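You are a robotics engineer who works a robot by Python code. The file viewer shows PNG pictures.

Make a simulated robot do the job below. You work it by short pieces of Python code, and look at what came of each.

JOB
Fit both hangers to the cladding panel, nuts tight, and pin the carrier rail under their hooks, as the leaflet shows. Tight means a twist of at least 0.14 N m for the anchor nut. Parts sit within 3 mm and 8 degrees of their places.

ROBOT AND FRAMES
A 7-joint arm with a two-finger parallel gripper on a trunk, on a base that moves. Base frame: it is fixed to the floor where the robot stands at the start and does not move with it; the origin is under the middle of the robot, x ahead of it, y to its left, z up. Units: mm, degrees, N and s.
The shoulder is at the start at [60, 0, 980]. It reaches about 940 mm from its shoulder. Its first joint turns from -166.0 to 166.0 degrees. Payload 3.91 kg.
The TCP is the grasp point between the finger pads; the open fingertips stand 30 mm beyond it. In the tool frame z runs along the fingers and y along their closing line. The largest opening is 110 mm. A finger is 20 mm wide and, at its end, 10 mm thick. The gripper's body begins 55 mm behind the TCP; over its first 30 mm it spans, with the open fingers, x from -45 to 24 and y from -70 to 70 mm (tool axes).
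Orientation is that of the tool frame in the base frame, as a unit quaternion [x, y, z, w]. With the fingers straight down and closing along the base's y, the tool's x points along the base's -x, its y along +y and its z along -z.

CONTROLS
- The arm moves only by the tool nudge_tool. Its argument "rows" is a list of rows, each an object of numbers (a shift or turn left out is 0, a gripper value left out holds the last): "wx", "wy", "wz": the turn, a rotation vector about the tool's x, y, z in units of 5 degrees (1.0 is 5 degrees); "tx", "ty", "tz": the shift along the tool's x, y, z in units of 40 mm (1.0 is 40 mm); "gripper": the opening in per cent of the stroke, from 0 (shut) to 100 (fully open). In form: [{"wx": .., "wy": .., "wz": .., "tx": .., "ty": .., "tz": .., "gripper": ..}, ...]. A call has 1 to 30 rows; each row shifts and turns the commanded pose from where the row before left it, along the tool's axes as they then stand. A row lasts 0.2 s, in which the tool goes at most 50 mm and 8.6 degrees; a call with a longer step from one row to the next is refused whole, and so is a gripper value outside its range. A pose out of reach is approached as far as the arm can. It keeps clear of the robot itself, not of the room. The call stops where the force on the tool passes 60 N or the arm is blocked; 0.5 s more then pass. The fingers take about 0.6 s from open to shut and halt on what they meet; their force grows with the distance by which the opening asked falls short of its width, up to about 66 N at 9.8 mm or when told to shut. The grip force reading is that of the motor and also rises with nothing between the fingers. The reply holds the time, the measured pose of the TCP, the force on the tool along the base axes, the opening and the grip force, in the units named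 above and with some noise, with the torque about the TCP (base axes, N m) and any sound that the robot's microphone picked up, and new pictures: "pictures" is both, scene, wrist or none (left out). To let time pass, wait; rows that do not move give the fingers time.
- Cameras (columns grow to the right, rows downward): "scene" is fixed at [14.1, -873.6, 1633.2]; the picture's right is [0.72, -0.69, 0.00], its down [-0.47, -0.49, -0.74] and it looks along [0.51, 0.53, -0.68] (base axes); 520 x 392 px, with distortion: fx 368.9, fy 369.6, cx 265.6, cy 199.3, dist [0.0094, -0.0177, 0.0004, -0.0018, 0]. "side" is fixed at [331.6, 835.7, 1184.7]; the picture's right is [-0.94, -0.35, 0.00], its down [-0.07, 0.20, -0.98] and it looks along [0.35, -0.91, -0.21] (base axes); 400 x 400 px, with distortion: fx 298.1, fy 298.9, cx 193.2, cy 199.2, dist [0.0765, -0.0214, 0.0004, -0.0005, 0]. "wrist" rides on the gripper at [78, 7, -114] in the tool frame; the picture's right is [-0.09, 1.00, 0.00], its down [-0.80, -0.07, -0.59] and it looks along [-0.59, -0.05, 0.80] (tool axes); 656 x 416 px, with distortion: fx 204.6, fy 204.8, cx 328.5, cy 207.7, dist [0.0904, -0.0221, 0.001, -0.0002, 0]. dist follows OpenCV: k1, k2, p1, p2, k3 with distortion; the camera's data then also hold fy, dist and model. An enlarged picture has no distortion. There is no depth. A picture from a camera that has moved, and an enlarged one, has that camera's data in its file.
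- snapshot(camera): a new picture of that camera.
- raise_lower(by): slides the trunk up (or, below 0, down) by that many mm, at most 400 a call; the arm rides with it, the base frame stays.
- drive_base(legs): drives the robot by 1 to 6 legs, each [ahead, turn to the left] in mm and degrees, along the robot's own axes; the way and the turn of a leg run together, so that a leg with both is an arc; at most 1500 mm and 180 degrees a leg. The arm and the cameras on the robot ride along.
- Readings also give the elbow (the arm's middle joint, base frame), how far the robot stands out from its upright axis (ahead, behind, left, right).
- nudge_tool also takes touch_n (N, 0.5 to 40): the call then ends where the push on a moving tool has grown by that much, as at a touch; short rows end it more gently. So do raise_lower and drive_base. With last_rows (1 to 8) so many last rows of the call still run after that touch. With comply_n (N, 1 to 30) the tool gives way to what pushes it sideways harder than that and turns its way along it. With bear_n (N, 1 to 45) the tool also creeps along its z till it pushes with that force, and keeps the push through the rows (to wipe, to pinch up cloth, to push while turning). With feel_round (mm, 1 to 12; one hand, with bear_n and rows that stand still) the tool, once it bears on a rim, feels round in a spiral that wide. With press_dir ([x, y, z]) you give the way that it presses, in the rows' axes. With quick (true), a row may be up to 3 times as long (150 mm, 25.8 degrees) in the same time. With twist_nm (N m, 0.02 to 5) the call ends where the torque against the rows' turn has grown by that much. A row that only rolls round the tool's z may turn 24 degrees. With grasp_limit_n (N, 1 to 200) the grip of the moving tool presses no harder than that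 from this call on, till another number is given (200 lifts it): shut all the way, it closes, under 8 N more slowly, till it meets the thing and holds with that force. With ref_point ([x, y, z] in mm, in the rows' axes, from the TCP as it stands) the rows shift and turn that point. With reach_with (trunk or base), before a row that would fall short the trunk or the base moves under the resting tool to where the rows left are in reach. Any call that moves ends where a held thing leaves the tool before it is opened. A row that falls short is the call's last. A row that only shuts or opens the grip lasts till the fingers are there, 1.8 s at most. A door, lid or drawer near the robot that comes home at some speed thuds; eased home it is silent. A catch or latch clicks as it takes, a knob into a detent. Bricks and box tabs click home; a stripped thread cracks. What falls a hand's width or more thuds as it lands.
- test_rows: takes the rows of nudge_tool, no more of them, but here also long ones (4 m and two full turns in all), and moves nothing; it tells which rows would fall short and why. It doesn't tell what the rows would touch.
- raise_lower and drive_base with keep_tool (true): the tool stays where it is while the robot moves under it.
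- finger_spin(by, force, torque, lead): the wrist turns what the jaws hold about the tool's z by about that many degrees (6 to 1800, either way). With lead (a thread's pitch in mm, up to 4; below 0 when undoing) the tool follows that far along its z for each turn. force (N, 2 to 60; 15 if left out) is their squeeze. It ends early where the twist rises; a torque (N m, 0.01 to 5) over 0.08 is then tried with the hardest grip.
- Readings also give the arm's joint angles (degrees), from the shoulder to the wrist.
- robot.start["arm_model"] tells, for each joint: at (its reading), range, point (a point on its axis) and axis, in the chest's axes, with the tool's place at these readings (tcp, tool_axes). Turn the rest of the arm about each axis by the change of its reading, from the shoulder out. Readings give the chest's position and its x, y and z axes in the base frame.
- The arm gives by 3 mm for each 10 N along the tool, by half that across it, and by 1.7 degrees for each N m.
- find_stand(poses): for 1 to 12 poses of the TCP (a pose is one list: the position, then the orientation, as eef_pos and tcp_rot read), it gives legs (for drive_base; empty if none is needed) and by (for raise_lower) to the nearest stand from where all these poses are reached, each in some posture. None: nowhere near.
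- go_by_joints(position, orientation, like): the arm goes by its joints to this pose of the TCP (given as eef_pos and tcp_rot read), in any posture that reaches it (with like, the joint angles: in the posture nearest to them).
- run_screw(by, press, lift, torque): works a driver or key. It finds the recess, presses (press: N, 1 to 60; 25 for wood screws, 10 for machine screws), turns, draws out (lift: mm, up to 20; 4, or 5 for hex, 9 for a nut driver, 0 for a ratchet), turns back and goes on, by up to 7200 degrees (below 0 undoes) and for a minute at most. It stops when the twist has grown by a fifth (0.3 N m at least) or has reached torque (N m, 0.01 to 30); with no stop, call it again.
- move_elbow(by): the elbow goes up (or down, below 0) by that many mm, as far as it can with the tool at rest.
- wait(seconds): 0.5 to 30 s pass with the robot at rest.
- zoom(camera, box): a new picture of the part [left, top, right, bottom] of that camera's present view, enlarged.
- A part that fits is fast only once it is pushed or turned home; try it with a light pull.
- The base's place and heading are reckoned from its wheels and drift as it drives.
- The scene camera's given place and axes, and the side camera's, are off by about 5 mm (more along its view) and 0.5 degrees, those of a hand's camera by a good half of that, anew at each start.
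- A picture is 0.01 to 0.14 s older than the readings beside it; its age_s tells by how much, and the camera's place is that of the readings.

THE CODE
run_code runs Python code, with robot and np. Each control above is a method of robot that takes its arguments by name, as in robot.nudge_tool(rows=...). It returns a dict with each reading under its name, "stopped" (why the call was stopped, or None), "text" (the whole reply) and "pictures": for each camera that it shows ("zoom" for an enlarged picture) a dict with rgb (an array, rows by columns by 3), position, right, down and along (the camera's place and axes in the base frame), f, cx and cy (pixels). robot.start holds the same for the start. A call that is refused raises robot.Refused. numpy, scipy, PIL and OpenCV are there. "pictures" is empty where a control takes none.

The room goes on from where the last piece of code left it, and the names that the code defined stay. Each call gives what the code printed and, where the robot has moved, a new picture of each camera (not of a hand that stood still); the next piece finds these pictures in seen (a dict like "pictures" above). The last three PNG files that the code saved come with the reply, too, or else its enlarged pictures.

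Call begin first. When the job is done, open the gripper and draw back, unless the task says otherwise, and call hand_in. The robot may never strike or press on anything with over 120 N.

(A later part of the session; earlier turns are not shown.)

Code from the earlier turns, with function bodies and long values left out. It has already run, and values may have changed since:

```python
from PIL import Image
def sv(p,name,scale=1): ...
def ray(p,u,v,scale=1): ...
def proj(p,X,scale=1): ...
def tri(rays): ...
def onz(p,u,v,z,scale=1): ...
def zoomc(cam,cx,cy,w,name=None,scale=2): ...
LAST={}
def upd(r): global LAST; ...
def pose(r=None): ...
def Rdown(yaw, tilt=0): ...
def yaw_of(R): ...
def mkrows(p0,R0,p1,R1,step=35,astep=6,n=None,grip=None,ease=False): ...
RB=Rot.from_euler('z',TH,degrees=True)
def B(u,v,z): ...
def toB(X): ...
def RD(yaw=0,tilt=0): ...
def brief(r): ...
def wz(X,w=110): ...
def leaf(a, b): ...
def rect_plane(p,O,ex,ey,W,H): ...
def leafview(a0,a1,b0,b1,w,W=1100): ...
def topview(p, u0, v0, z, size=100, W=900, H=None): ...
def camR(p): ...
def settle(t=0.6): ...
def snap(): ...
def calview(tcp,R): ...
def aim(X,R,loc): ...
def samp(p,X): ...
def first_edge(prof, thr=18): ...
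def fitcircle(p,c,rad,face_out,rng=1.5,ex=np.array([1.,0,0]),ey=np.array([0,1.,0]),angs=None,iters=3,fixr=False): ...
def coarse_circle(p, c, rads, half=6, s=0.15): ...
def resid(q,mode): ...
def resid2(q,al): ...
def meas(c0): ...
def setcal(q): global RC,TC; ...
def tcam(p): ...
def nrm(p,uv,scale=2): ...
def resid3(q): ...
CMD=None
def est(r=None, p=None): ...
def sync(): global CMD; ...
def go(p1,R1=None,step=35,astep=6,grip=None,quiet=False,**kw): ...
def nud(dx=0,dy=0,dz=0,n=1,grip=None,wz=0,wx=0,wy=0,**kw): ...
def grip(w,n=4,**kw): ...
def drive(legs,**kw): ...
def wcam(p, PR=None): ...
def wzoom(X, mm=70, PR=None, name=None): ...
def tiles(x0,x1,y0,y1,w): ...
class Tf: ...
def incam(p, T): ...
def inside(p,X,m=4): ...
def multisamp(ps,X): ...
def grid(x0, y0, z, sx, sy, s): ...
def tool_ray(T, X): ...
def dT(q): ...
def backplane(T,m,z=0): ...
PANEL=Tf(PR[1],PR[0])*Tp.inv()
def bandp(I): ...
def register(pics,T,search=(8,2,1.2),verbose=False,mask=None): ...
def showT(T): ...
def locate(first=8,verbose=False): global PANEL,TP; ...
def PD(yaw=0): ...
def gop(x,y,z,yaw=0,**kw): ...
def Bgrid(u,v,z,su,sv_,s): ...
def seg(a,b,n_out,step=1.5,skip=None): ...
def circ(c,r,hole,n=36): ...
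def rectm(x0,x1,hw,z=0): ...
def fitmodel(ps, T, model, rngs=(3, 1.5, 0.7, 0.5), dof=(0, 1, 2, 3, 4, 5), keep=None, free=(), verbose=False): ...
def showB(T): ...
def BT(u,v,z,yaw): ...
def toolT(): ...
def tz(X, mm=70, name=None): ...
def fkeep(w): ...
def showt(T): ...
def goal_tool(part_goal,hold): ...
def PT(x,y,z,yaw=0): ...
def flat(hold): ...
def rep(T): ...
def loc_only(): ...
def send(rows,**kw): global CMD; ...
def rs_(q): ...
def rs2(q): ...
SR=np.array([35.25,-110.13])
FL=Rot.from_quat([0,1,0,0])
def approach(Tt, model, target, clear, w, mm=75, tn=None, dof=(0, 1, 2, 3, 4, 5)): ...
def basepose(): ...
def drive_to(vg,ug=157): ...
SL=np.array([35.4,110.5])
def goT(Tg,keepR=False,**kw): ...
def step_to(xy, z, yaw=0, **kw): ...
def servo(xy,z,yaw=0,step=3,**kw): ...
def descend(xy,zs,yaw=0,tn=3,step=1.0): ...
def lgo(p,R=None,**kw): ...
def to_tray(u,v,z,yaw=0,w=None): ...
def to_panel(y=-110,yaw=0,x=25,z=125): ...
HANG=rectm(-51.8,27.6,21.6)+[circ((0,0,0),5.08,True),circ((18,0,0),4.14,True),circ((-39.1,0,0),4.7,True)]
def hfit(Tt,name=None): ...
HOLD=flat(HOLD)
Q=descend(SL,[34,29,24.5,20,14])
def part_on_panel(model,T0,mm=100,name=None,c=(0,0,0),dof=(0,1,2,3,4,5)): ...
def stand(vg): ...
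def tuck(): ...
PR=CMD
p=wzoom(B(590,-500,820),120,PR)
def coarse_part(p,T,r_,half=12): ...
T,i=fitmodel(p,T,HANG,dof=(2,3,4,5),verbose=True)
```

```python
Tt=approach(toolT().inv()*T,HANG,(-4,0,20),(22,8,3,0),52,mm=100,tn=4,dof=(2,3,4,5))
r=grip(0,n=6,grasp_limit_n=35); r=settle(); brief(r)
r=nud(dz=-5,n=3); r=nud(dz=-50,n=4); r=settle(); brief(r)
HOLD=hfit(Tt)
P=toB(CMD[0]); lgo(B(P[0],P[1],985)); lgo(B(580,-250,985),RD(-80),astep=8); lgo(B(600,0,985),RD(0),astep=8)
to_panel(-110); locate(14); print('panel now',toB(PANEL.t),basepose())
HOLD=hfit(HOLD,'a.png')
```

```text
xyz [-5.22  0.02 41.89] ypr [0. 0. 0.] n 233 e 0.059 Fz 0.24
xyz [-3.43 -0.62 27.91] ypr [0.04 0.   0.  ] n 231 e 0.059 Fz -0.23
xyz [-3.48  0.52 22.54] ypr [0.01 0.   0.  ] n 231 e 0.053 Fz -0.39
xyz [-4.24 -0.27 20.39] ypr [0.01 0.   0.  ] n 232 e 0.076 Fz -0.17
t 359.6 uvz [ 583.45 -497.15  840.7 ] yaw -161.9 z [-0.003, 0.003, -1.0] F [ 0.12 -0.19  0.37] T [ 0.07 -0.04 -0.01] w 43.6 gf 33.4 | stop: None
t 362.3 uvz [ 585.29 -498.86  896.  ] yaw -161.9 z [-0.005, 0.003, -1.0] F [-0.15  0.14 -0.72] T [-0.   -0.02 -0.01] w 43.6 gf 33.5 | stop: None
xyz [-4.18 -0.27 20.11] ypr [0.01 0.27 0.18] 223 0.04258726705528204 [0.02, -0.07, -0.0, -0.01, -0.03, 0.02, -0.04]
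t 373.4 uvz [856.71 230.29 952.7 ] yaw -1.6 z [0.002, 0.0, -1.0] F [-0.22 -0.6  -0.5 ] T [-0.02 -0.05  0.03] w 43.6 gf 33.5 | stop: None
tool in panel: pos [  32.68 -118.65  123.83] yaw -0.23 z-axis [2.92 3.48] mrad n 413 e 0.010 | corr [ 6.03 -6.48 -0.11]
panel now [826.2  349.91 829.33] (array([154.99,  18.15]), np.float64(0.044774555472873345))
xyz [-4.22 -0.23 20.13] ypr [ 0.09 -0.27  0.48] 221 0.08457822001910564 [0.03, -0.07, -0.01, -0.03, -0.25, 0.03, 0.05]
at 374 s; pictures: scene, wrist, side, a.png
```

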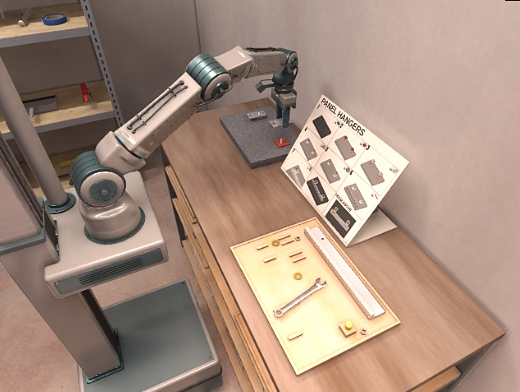

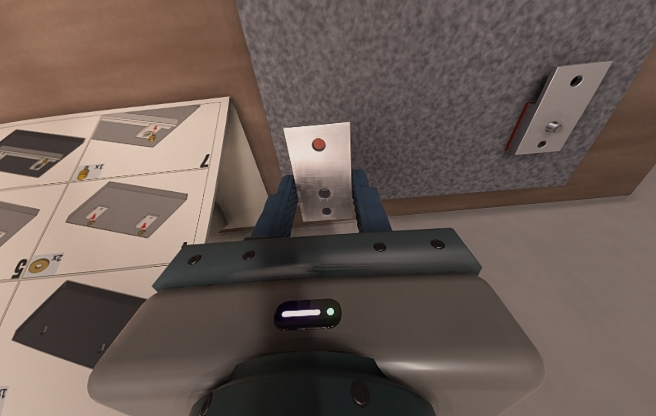

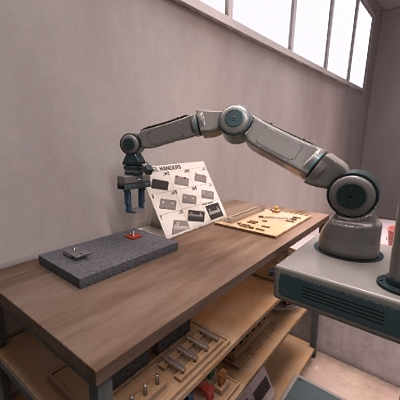

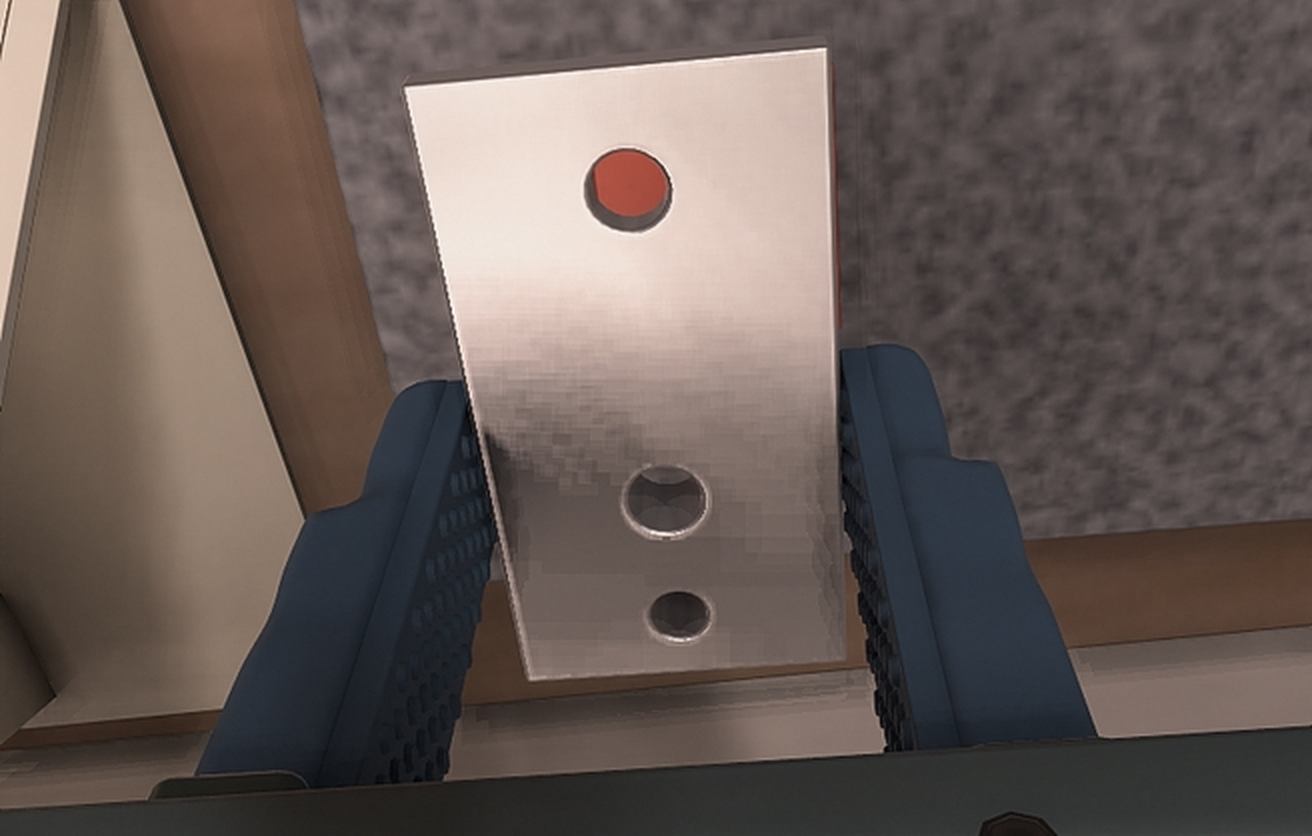

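```python
HOLD=flat(HOLD)
def stand(vg):
    d=toB(PANEL.t)-np.array([839.4,339.3,827]); drive_to(vg+d[1],150+d[0])
gop(31,-110,95,0,quiet=True); locate()
for c in (18,8,4,1.5): Q=servo(SR,37.3+c,step=8 if c>10 else 3)
assert np.linalg.norm(Q.t[:2]-SR)<1.0
Q=descend(SR,[34,29,24.5,20,17.5,14.2])
hfit(HOLD,'a.png')
if Q.t[2]<16.6:
    r=grip(54,n=5); r=nud(dz=-12,n=2); r=nud(dz=-55,n=3); T=locate()
    HR=part_on_panel(HANG,PT(*SR,16),c=(-12,0,0),name='b.png')
```

```text
tool in panel: pos [  30.65 -109.4    95.38] yaw -0.23 z-axis [-0.41 -4.5 ] mrad n 371 e 0.012 | corr [-0.35  0.6   0.38]
tool in panel: pos [  31.19 -109.05   75.08] yaw -0.23 z-axis [-0.36 -4.7 ] mrad n 319 e 0.011 | corr [ 0.15  0.75 -0.35]
   part in panel [  35.4  -109.39   54.95] yaw -0.14 F [-0.07  0.11 -0.91]
tool in panel: pos [  31.26 -109.43   65.2 ] yaw -0.23 z-axis [-0.59 -4.71] mrad n 294 e 0.011 | corr [ 0.23  0.36 -0.23]
   part in panel [  35.47 -109.77   45.07] yaw -0.14 F [-0.03  0.14 -0.64]
tool in panel: pos [  31.13 -110.2    60.84] yaw -0.24 z-axis [-0.76 -4.9 ] mrad n 276 e 0.012 | corr [ 0.09 -0.41 -0.6 ]
   part in panel [  35.34 -110.55   40.7 ] yaw -0.14 F [-0.28  0.19 -0.98]
tool in panel: pos [  31.2  -110.03   59.38] yaw -0.23 z-axis [-0.51 -4.87] mrad n 273 e 0.012 | corr [ 0.16 -0.24  0.44]
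   part in panel [  35.41 -110.37   39.24] yaw -0.14 F [ 0.44  0.08 -1.02]
tool in panel: pos [  31.67 -109.4    53.62] yaw -0.24 z-axis [-0.53 -4.81] mrad n 255 e 0.012 | corr [ 0.63  0.38 -0.51]
   part in panel [  35.88 -109.75   33.49] yaw -0.14 F [-0.17 -0.24 -1.08]
tool in panel: pos [  30.54 -110.15   49.23] yaw -0.24 z-axis [-0.47 -4.71] mrad n 243 e 0.011 | corr [-0.5  -0.36  0.1 ]
   part in panel [  34.75 -110.49   29.1 ] yaw -0.15 F [ 0.03 -0.31 -0.59]
tool in panel: pos [  31.23 -110.35   44.75] yaw -0.24 z-axis [-0.43 -4.99] mrad n 226 e 0.011 | corr [ 0.19 -0.55  0.12]
   part in panel [  35.44 -110.69   24.62] yaw -0.15 F [ 0.17  0.18 -0.93]
tool in panel: pos [  30.88 -109.36   40.48] yaw -0.24 z-axis [-0.37 -4.95] mrad n 215 e 0.011 | corr [-0.16  0.42  0.35]
   part in panel [  35.09 -109.71   20.35] yaw -0.15 F [ 0.25  0.14 -0.98]
tool in panel: pos [  30.93 -109.79   37.7 ] yaw -0.24 z-axis [-0.37 -5.09] mrad n 210 e 0.011 | corr [-0.11 -0.01  0.07]
   part in panel [  35.14 -110.14   17.57] yaw -0.15 F [-0.29 -0.14 -1.02]
t 391.3 uvz [856.08 240.73 866.  ] yaw -1.6 z [-0.001, -0.004, -1.0] F [-0.38  0.51  0.8 ] T [-0.02 -0.08 -0.01] w 43.6 gf 33.8 | stop: stopped in row 4: the force on the tool changed by as much as was asked; the commanded pose now lies on the row's line, as far along as the tool got
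tool in panel: pos [  31.28 -109.49   35.95] yaw -0.25 z-axis [ 0.86 -5.02] mrad n 207 e 0.012 | corr [-1.26 -0.96 -0.46]
   part in panel [  35.52 -109.84   15.83] yaw -0.16 F [-0.33 -0.19  0.92]
xyz [-4.17 -0.07 20.02] ypr [ 0.36 -0.2   0.99] 213 0.08366126745044511 [0.02, -0.02, -0.04, 0.0, -0.13, -0.0, 0.05]
tool in panel: pos [  30.99 -109.68  102.07] yaw -0.24 z-axis [ 0.56 -5.24] mrad n 386 e 0.012 | corr [-0.24 -0.52 -0.88]
on panel [  35.55 -109.83   15.68] [-0.19 -0.56  1.04] 260 0.056
at 395 s; pictures: scene, wrist, side, a.png, b.png
```

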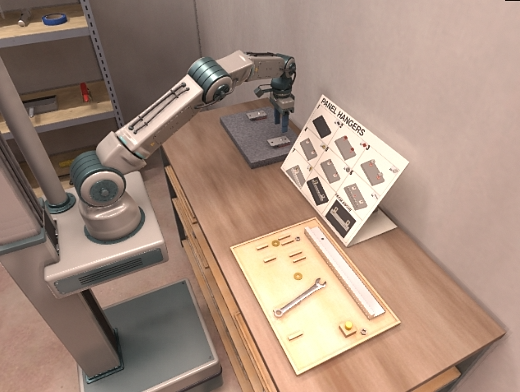

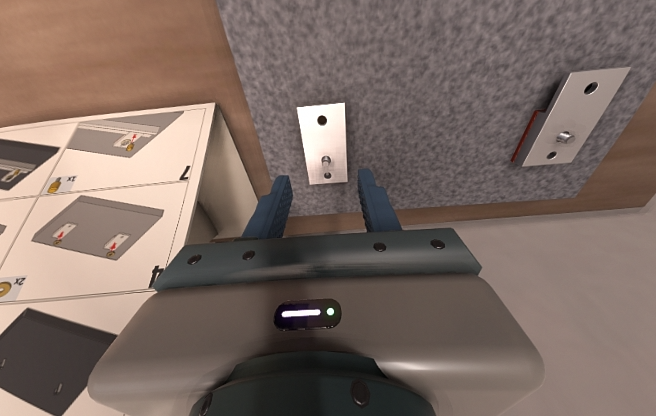

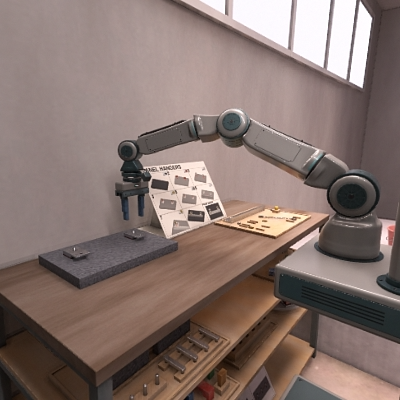

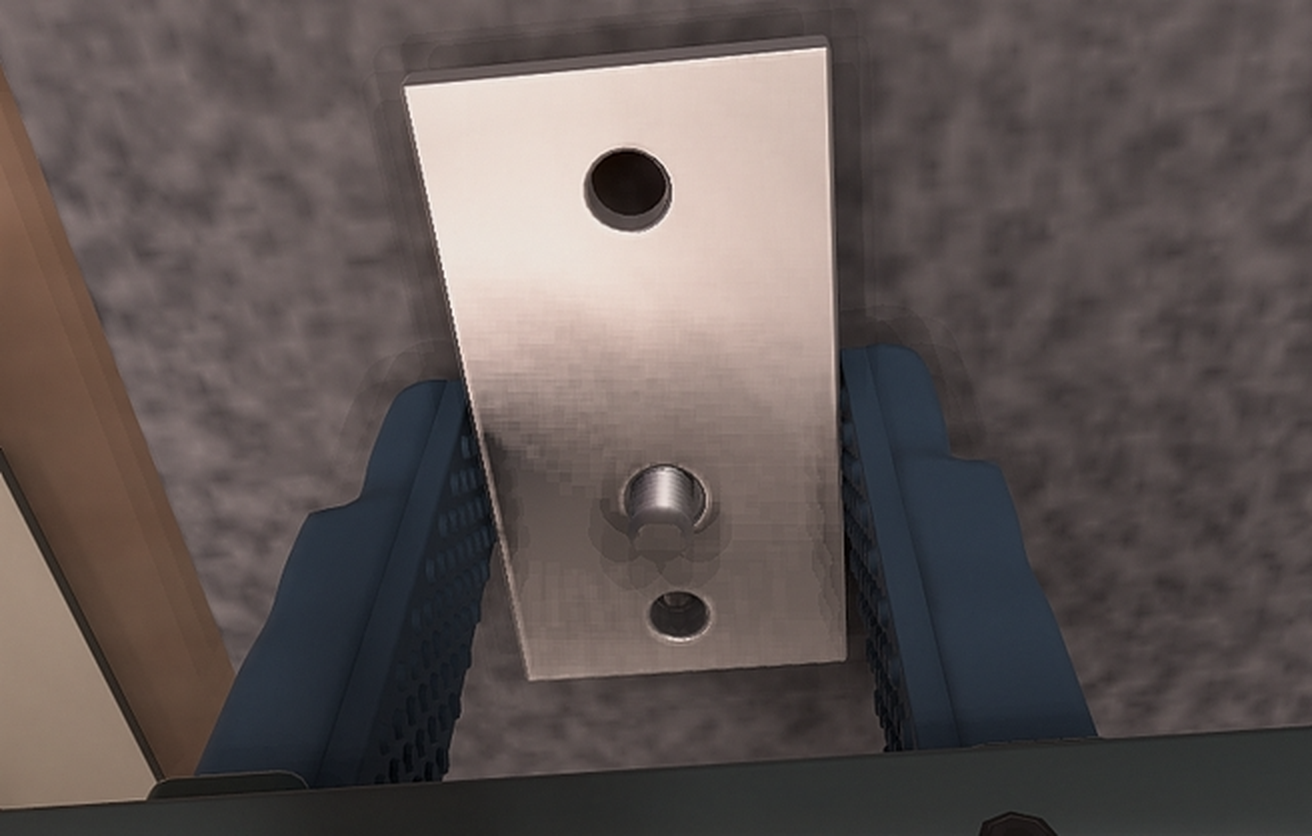

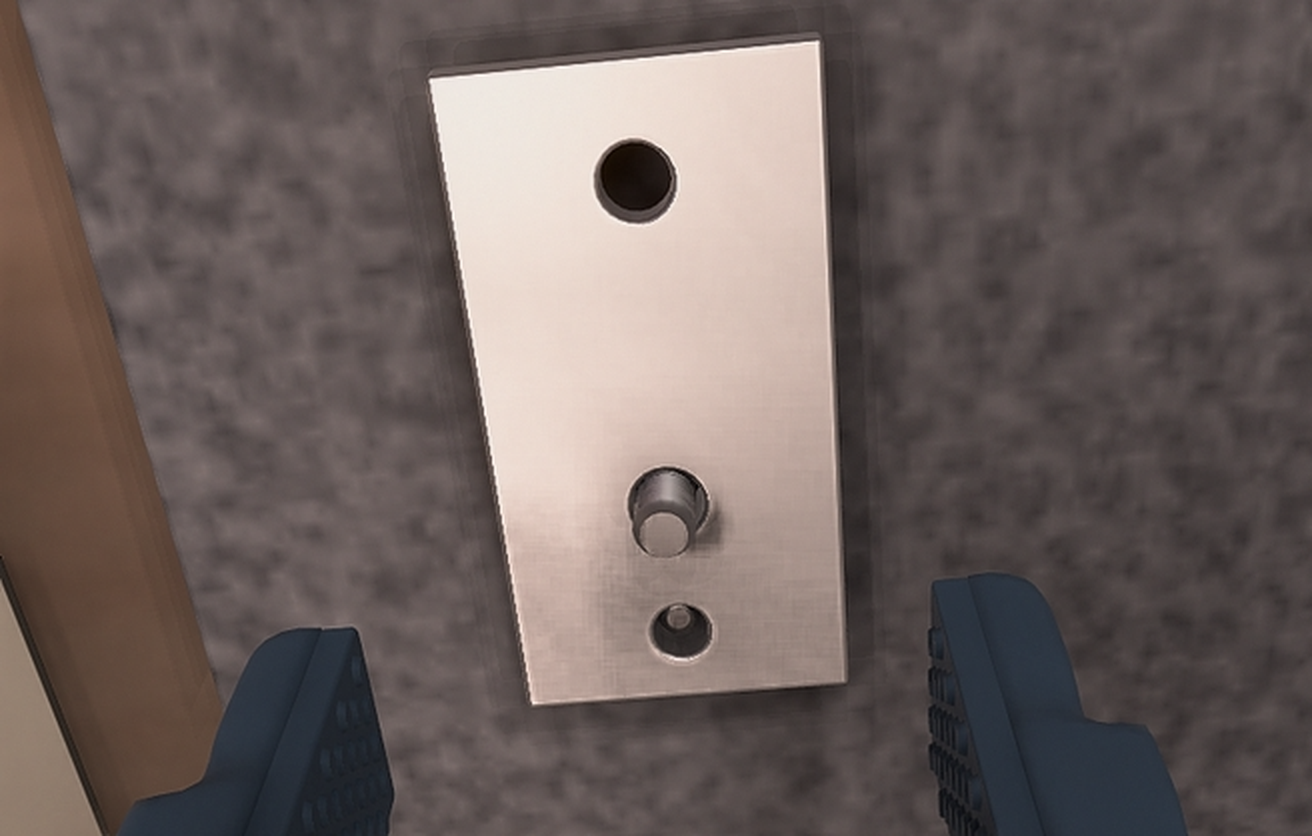

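```python
WASH=[circ((0,0,0),11.97,False,60),circ((0,0,0),4.37,True)]
def drift(): return toB(PANEL.t)-np.array([839.4,339.3,829])
d=drift()*0.7
to_tray(630+d[0],-332+d[1],900,0,33); settle()
p=wzoom(B(627+d[0],-332+d[1],811),60,CMD); c=coarse_circle(p,B(627+d[0],-332+d[1],811),[4.4,12],15)
T,i=fitmodel(p,Tf(RB,c),WASH,dof=(3,4,5),rngs=(1.5,0.7,0.5),verbose=True); print(showB(T))
Tt=approach(toolT().inv()*T,WASH,(0,0,28),(20,8,3),33,mm=45,dof=(3,4,5))
r=nud(dx=Tt.t[0],dy=Tt.t[1],dz=6,n=12,touch_n=3); r=settle(); brief(r)
p=tz([0,0,28],45,'a.png'); Tt,i=fitmodel(p,Tf(FL,[0,0,28]),WASH,keep=fkeep(33),dof=(3,4,5),free=(1,)); print(showt(Tt),i)
```

```text
t 402.6 uvz [ 621.25 -323.12  899.5 ] yaw -0.1 z [0.002, -0.002, -1.0] F [-0.19  0.89 -0.6 ] T [-0.02  0.02  0.03] w 32.6 gf 0.0 | stop: None
{'n': 96, 'med': 0.017435759986956054, 'off': array([0., 0.]), 'grp': [0.0, 0.01]}
uvz [ 622.98 -323.36  810.6 ] ypr [0. 0. 0.]
xyz [-0.19 -0.14 47.85] ypr [0. 0. 0.] n 96 e 0.030 Fz 0.44
xyz [-0.14 -0.01 35.96] ypr [0. 0. 0.] n 96 e 0.023 Fz -0.06
xyz [ 1.21  0.04 30.78] ypr [0. 0. 0.] n 96 e 0.021 Fz 0.16
t 410.8 uvz [ 624.48 -324.58  839.5 ] yaw -0.0 z [0.0, -0.002, -1.0] F [-0.21 -0.05  0.19] T [0.03 0.02 0.02] w 32.6 gf 0.1 | stop: None
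xyz [ 0.41 -0.17 27.82] ypr [0. 0. 0.] {'n': 96, 'med': 0.02638846266654029, 'off': array([ 0.  , -0.01]), 'grp': [-0.0, -0.01]}
at 411 s; pictures: scene, wrist, side, a.png
```

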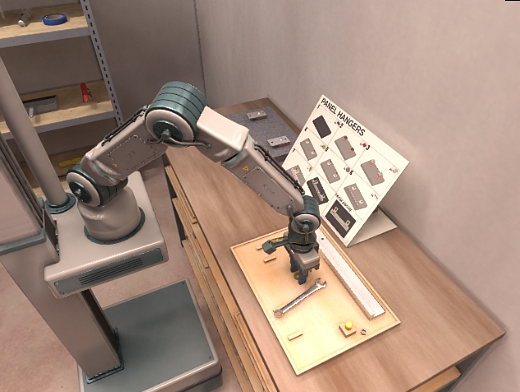

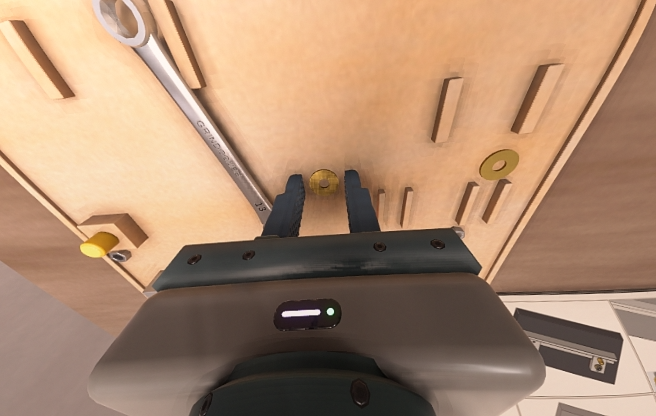

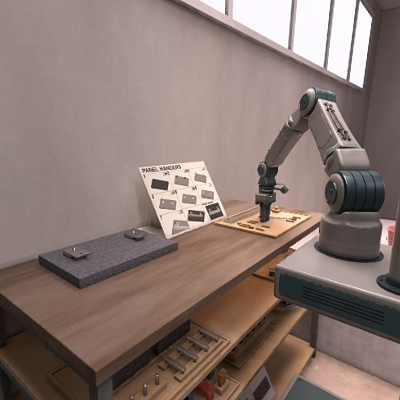

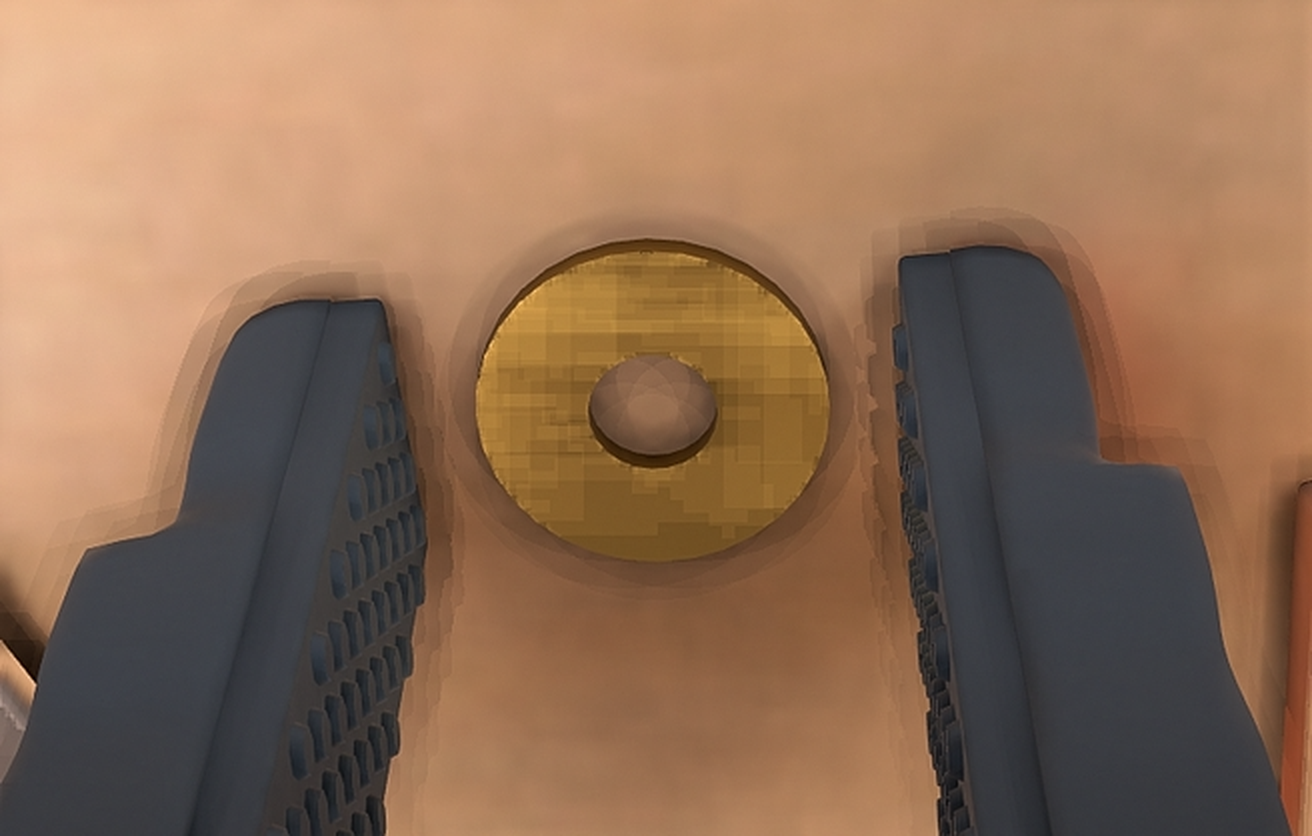

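```python
r=grip(0,n=6,grasp_limit_n=15); r=settle(); brief(r)
r=nud(dz=-4,n=4); r=settle(); brief(r)
def wfit(name=None):
    p=tz([0,0,28],45,name); Tt,i=fitmodel(p,Tf(FL,[0.3,0,28]),WASH,keep=fkeep(24),dof=(0,1,3,4,5),rngs=(2,1,0.6,0.5)); print('tilt fit',showt(Tt),i['n'],i['med'])
    Tt,i=fitmodel(p,Tf(FL,Tt.t),WASH,keep=fkeep(24),dof=(3,4,5),rngs=(1,0.6,0.5)); print(showt(Tt),i['n'],i['med']); return Tt
HOLD=wfit()
r=nud(dz=-30,n=4); r=settle(); brief(r)
HOLD=wfit('a.png')
```

```text
t 413.4 uvz [ 624.54 -324.45  839.5 ] yaw -0.0 z [0.0, -0.002, -1.0] F [ 0.09 -0.    0.09] T [0. 0. 0.] w 21.8 gf 18.7 | stop: None
t 414.9 uvz [ 624.42 -323.12  843.4 ] yaw -0.0 z [0.0, -0.002, -1.0] F [-0.41 -0.36 -0.09] T [-0.    0.01  0.01] w 21.8 gf 18.6 | stop: None
tilt fit xyz [ 9.63  1.92 11.94] ypr [ 1.5  13.73 10.39] 78 0.21027868274407313
xyz [ 9.05  1.36 14.28] ypr [0. 0. 0.] 79 0.25395104060365814
t 416.6 uvz [ 624.8  -322.68  871.9 ] yaw -0.0 z [0.0, -0.002, -1.0] F [ 0.12 -0.16 -0.17] T [ 0.02 -0.    0.01] w 21.8 gf 18.4 | stop: None
tilt fit xyz [ 4.58 -0.89 21.46] ypr [-0.75 11.37 -5.25] 68 0.146184943106144
xyz [ 0.18 -2.01 29.71] ypr [0. 0. 0.] 76 0.23211858781482791
at 417 s; pictures: scene, wrist, side, a.png
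```

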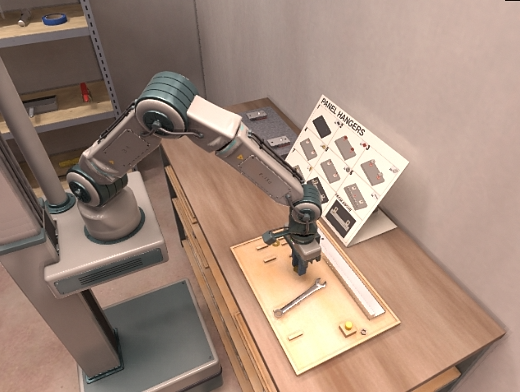

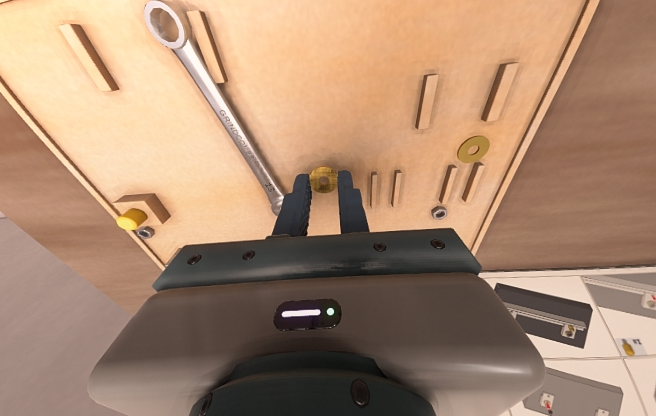

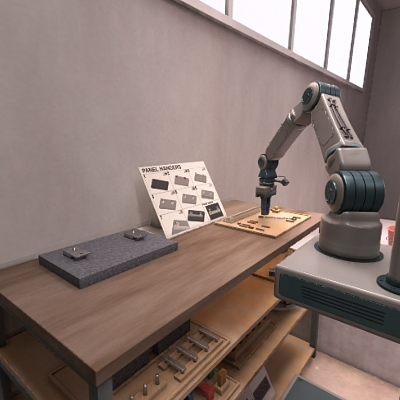

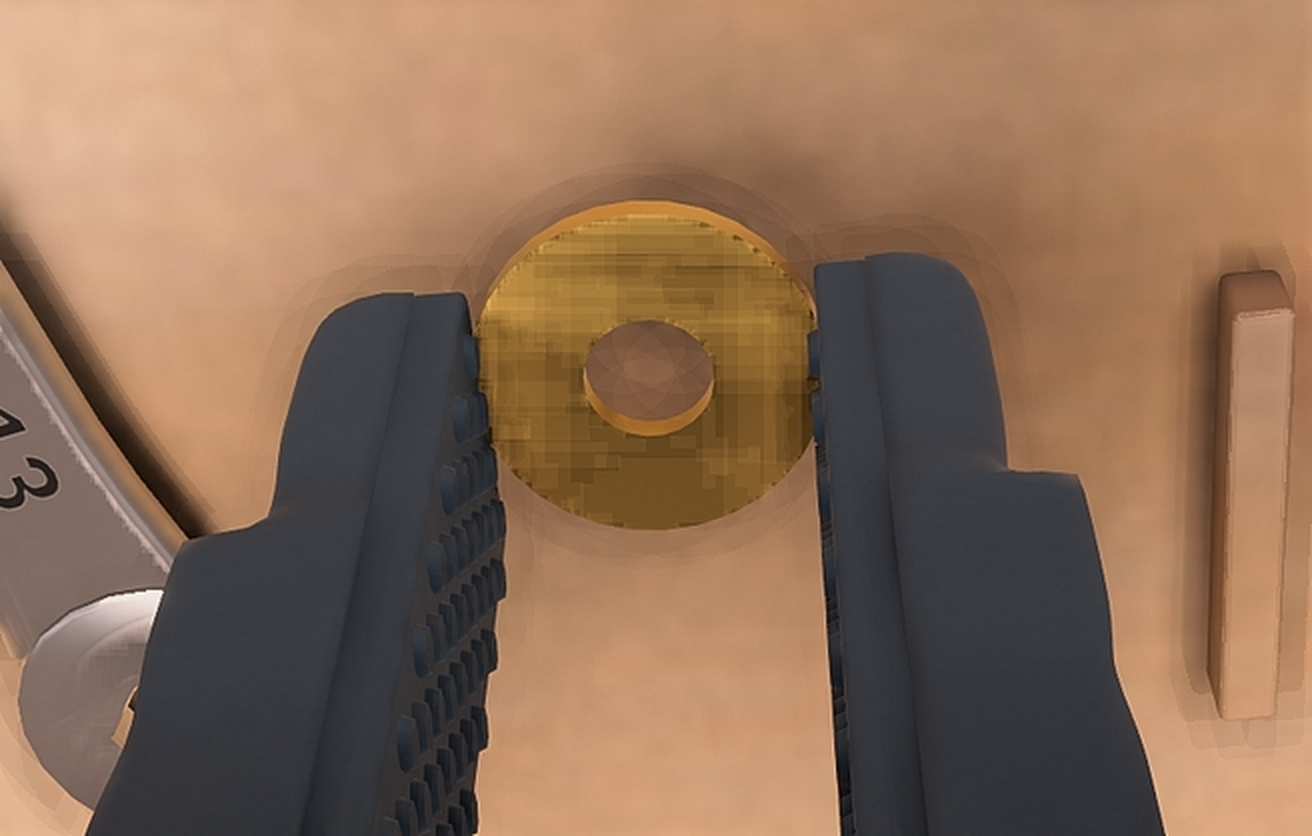

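```python
def wfit(name=None):
    p=tz([0,0,28],45,name); c=coarse_circle(p,[0,0,27.8],[4.4,12],6,s=0.1)
    Tt,i=fitmodel(p,Tf(FL,c),WASH,keep=fkeep(23),dof=(3,4,5),rngs=(0.8,0.6,0.5)); print(showt(Tt),i['n'],round(i['med'],3),end=' | ')
    T2,i=fitmodel(p,Tt,WASH,keep=fkeep(23),dof=(0,1,3,4,5),rngs=(0.6,0.5)); print('tilt fit',showt(T2),round(i['med'],3))
    return Tt
HOLD=wfit(); r=settle(3); HOLD=wfit(); brief(r)
```

```text
xyz [ 3.02 -0.18 27.79] ypr [0. 0. 0.] 74 0.047 | tilt fit xyz [ 3.13 -0.18 27.41] ypr [-0.    1.29  0.33] 0.063
xyz [ 2.16 -0.28 29.19] ypr [0. 0. 0.] 74 0.056 | tilt fit xyz [ 3.36 -0.13 27.11] ypr [0.   0.82 0.27] 0.073
t 419.6 uvz [ 624.8  -322.68  871.9 ] yaw -0.0 z [0.0, -0.002, -1.0] F [-0.03  0.02  0.01] T [-0.02  0.    0.  ] w 21.8 gf 18.6 | stop: None
at 420 s; pictures: scene, wrist, side, 1105_zoom.png, 1107_zoom.png
```

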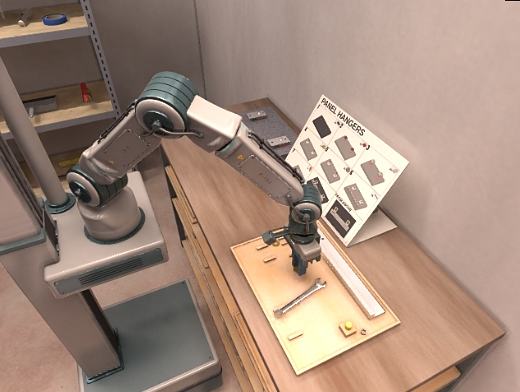

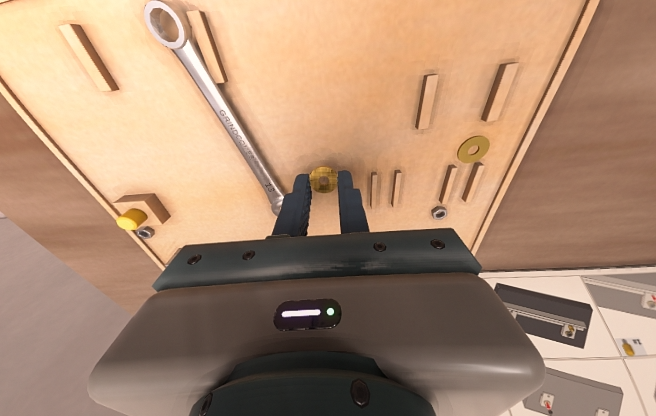

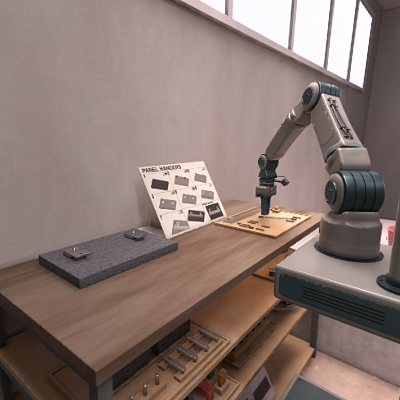

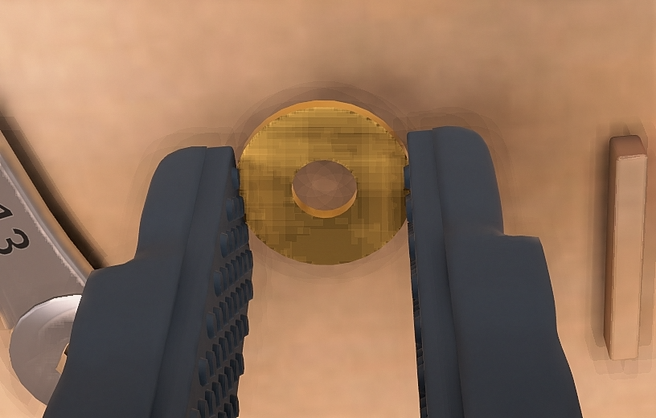

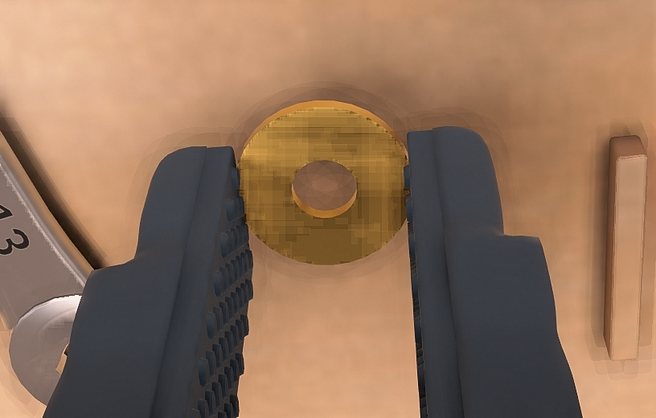

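```python
def wfit(name=None,z=27.85):
    p=tz([0,0,28],45,name); c=coarse_circle(p,[0,0,z],[4.4,12],6,s=0.1)
    Tt,i=fitmodel(p,Tf(FL,c),WASH,keep=fkeep(23),dof=(3,4),rngs=(0.8,0.6,0.5)); print('washer',Tt.t,i['n'],round(i['med'],3))
    return Tt
HOLD=wfit()
to_panel(-110); locate(8); HOLD=wfit()
gop(38,-110,85,0,quiet=True); locate()
for c in (14,7,3.5): Q=servo(SR,27.55+c,step=8 if c>10 else 3)
HOLD=wfit()
def centre(xy,z,tol=0.3,tries=8,yaw=0,gain=0.7):
    Q=TP*HOLD
    for k in range(tries):
        e=np.array(xy)-Q.t[:2]
        if np.linalg.norm(e)<tol and abs(Q.t[2]-z)<0.6: break
        Q=servo(Q.t[:2]+e*gain,z,yaw,step=1)
    return Q
Q=centre(SR,28.6)
wfit('a.png')
```

```text
washer [ 2.98 -0.18 27.85] 74 0.05
t 427.2 uvz [850.17 240.76 954.7 ] yaw -0.9 z [-0.006, -0.003, -1.0] F [-0.44  0.38 -0.7 ] T [-0.03 -0.02 -0.01] w 21.8 gf 19.0 | stop: None
tool in panel: pos [  26.29 -108.33  125.28] yaw 0.34 z-axis [-1.8  -3.23] mrad n 460 e 0.012 | corr [0.93 0.77 1.88]
washer [ 3.   -0.17 27.85] 74 0.03
tool in panel: pos [  37.29 -109.33   84.83] yaw -0.21 z-axis [0.6 3.9] mrad n 350 e 0.012 | corr [-0.71  0.67 -0.17]
tool in panel: pos [  37.85 -110.2    69.34] yaw -0.20 z-axis [0.49 3.74] mrad n 314 e 0.013 | corr [-0.38 -0.13 -0.07]
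   part in panel [  34.87 -110.26   41.48] yaw -0.20 F [ 0.18 -0.07  0.08]
tool in panel: pos [  39.04 -110.19   63.01] yaw -0.20 z-axis [0.42 3.68] mrad n 298 e 0.013 | corr [ 0.81 -0.12  0.61]
   part in panel [  36.05 -110.25   35.16] yaw -0.20 F [ 0.15 -0.13 -0.09]
tool in panel: pos [  37.94 -110.52   58.73] yaw -0.21 z-axis [0.41 3.74] mrad n 280 e 0.013 | corr [-0.3  -0.45 -0.18]
   part in panel [  34.95 -110.58   30.87] yaw -0.21 F [ 0.12 -0.12 -0.05]
washer [ 2.98 -0.17 27.85] 74 0.026
tool in panel: pos [  39.05 -110.58   56.48] yaw -0.20 z-axis [0.33 3.73] mrad n 274 e 0.013 | corr [ 0.91 -0.37  0.03]
   part in panel [  36.07 -110.63   28.63] yaw -0.20 F [-0.39 -0.02 -0.09]
tool in panel: pos [  38.19 -110.04   56.34] yaw -0.20 z-axis [0.42 3.75] mrad n 273 e 0.013 | corr [-0.29  0.19 -0.12]
   part in panel [  35.21 -110.09   28.48] yaw -0.20 F [-0.02 -0.44 -0.  ]
washer [ 2.99 -0.17 27.85] 74 0.027
at 435 s; pictures: scene, wrist, side, a.png
```

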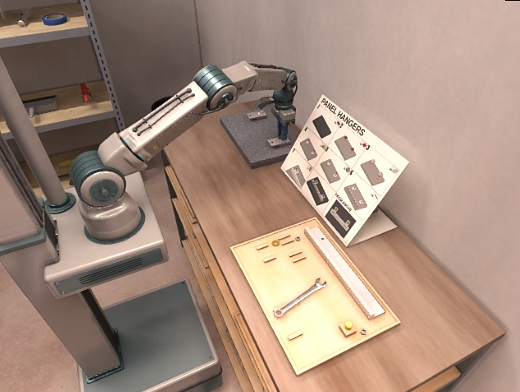

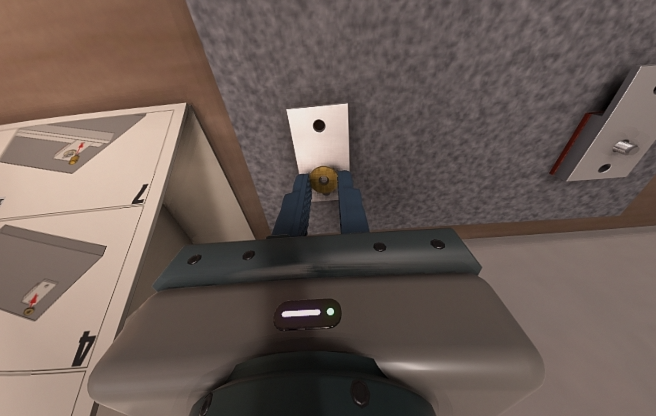

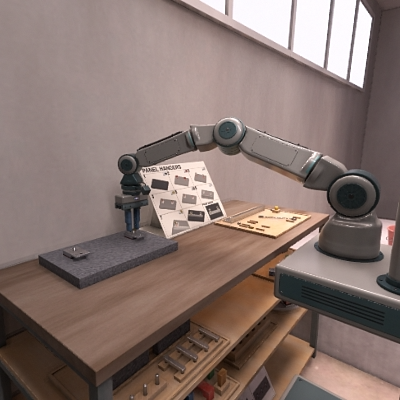

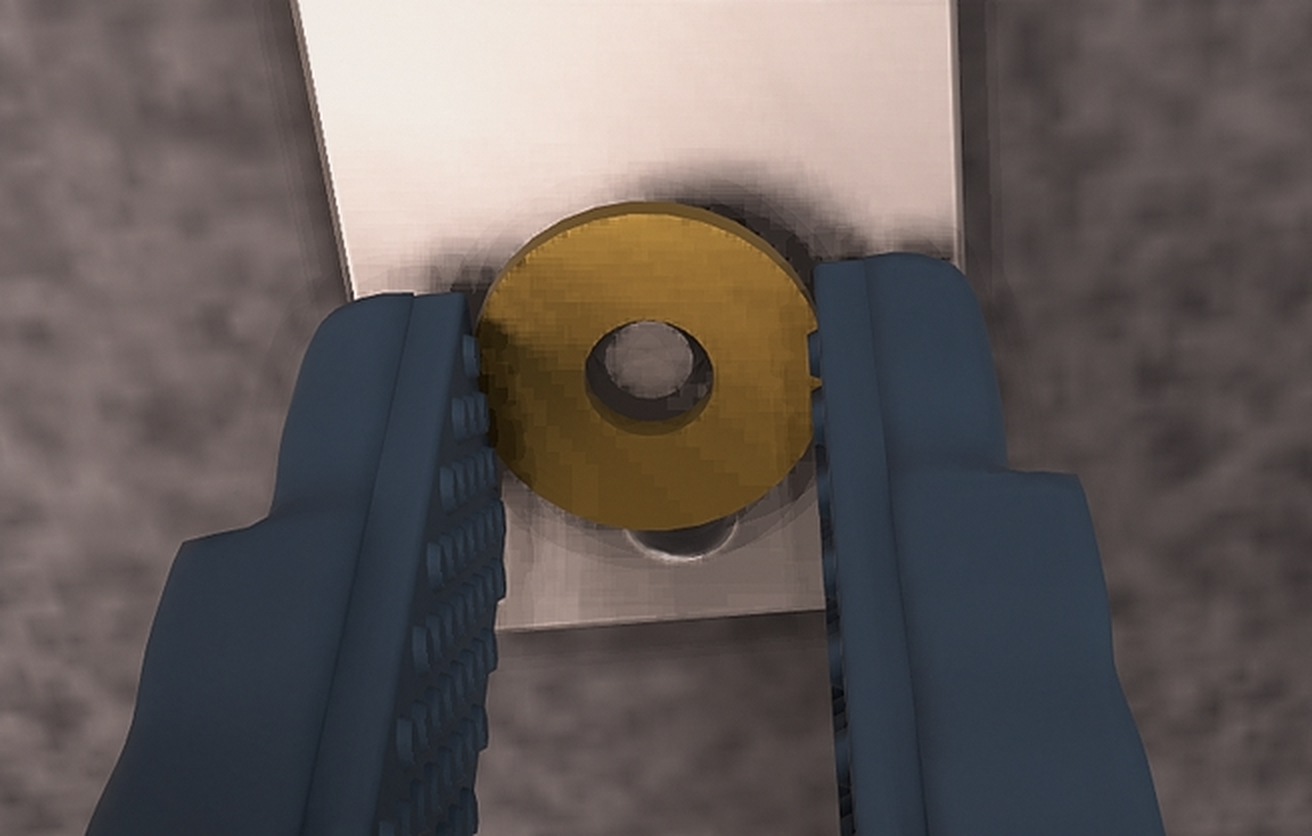

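```python
def descend(xy,zs,yaw=0,tn=3,step=1.0,gain=0.6):
    Q=TP*HOLD
    for z in zs:
        r=step_to(Q.t[:2]+gain*(np.array(xy)-Q.t[:2]),z,yaw,step=step,touch_n=tn); T=locate(4); Q=rep(T)
        if r['stopped']: break
    return Q
Q=descend(SR,[26.5,24.5,22.5,20.5,18.8,17],tn=2.5,step=0.6)
p=tz([0,0,28],45,'a.png')
```

```text
tool in panel: pos [  38.59 -109.47   55.12] yaw -0.20 z-axis [0.4  3.79] mrad n 270 e 0.012 | corr [0.38 0.59 0.77]
   part in panel [  35.61 -109.52   27.27] yaw -0.20 F [ 0.12 -0.02 -0.34]
tool in panel: pos [  38.14 -110.72   51.48] yaw -0.20 z-axis [0.56 3.99] mrad n 261 e 0.013 | corr [-0.23 -0.89 -0.87]
   part in panel [  35.17 -110.77   23.62] yaw -0.20 F [-0.02  0.41 -0.64]
tool in panel: pos [  38.32 -110.52   51.02] yaw -0.20 z-axis [0.46 3.77] mrad n 261 e 0.013 | corr [ 0.13 -0.18  0.67]
   part in panel [  35.35 -110.57   23.17] yaw -0.20 F [0.17 0.24 0.02]
tool in panel: pos [  38.03 -109.46   47.91] yaw -0.21 z-axis [0.56 3.2 ] mrad n 254 e 0.014 | corr [-0.23  0.79 -0.44]
   part in panel [  35.06 -109.53   20.06] yaw -0.21 F [ 0.08 -0.46 -0.19]
tool in panel: pos [  38.11 -109.46   46.77] yaw -0.20 z-axis [0.57 3.16] mrad n 249 e 0.014 | corr [-0.03  0.36  0.12]
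   part in panel [  35.14 -109.53   18.92] yaw -0.20 F [-0.2  -0.67  0.38]
tool in panel: pos [  38.09 -109.43   45.98] yaw -0.21 z-axis [1.31 1.79] mrad n 246 e 0.013 | corr [-0.09  0.39  1.13]
   part in panel [  35.14 -109.54   18.13] yaw -0.21 F [ 0.08 -0.56  2.37]
at 445 s; pictures: scene, wrist, side, a.png
```

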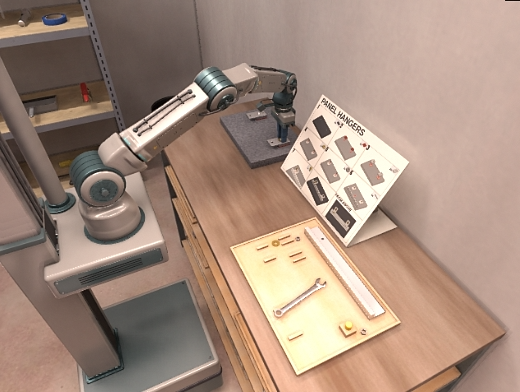

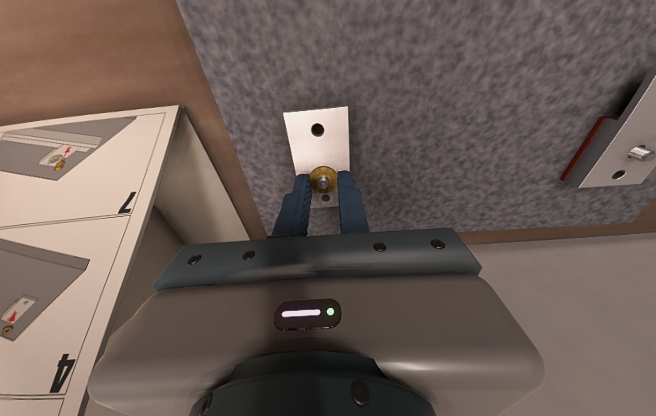

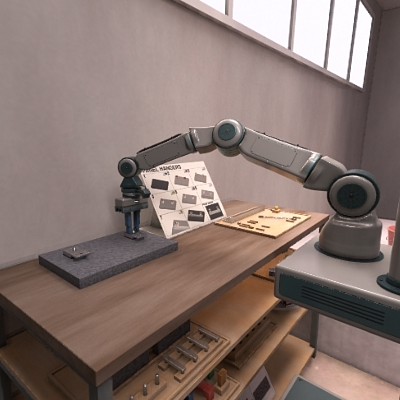

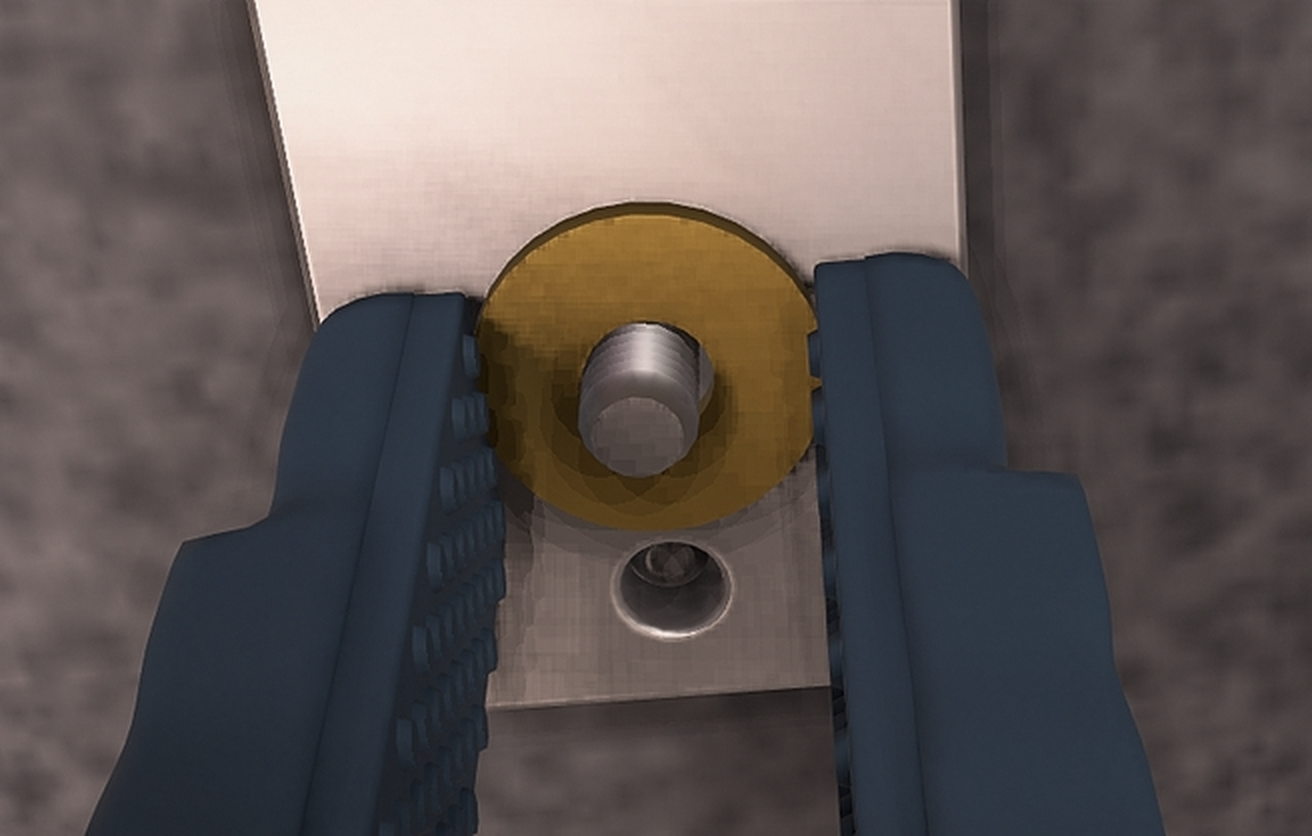

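```python
r=nud(dz=-1.3,n=2); r=grip(33,n=5); r=nud(dz=-12,n=2); r=nud(dz=-50,n=3); T=locate()
part_on_panel(WASH,PT(35.2,-109.7,18),45,'b.png',dof=(3,4,5))
d=drift()*0.6
to_tray(628+d[0],-201+d[1],900,0,32); settle()
p=wzoom(B(626+d[0],-201+d[1],811),90,CMD); c=coarse_circle(p,B(626+d[0],-201+d[1],811),[4.4,12],12)
T,i=fitmodel(p,Tf(RB,c),WASH,dof=(3,4,5),rngs=(1.5,0.7,0.5),verbose=True); print(showB(T))
u,v,_=toB(T.t); Image.fromarray(multisamp([p],Bgrid(u,v,811,80,100,0.1))[0].astype(np.uint8)).save('a.png')
```

```text
tool in panel: pos [  38.21 -109.83  107.98] yaw -0.20 z-axis [0.22 1.84] mrad n 378 e 0.012 | corr [ 0.2  -0.29 -1.31]
on panel [  35.01 -109.9    18.7 ] [0. 0. 0.] 91 0.028
t 455.6 uvz [ 620.86 -195.52  902.4 ] yaw -0.0 z [0.0, -0.002, -1.0] F [-0.28 -0.09 -0.7 ] T [-0.02 -0.02 -0.03] w 32.9 gf 0.0 | stop: None
{'n': 96, 'med': 0.03620607267617296, 'off': array([0., 0.]), 'grp': [-0.01, 0.01]}
uvz [ 621.58 -193.35  812.63] ypr [0. 0. 0.]
at 456 s; pictures: scene, wrist, side, b.png, a.png
```

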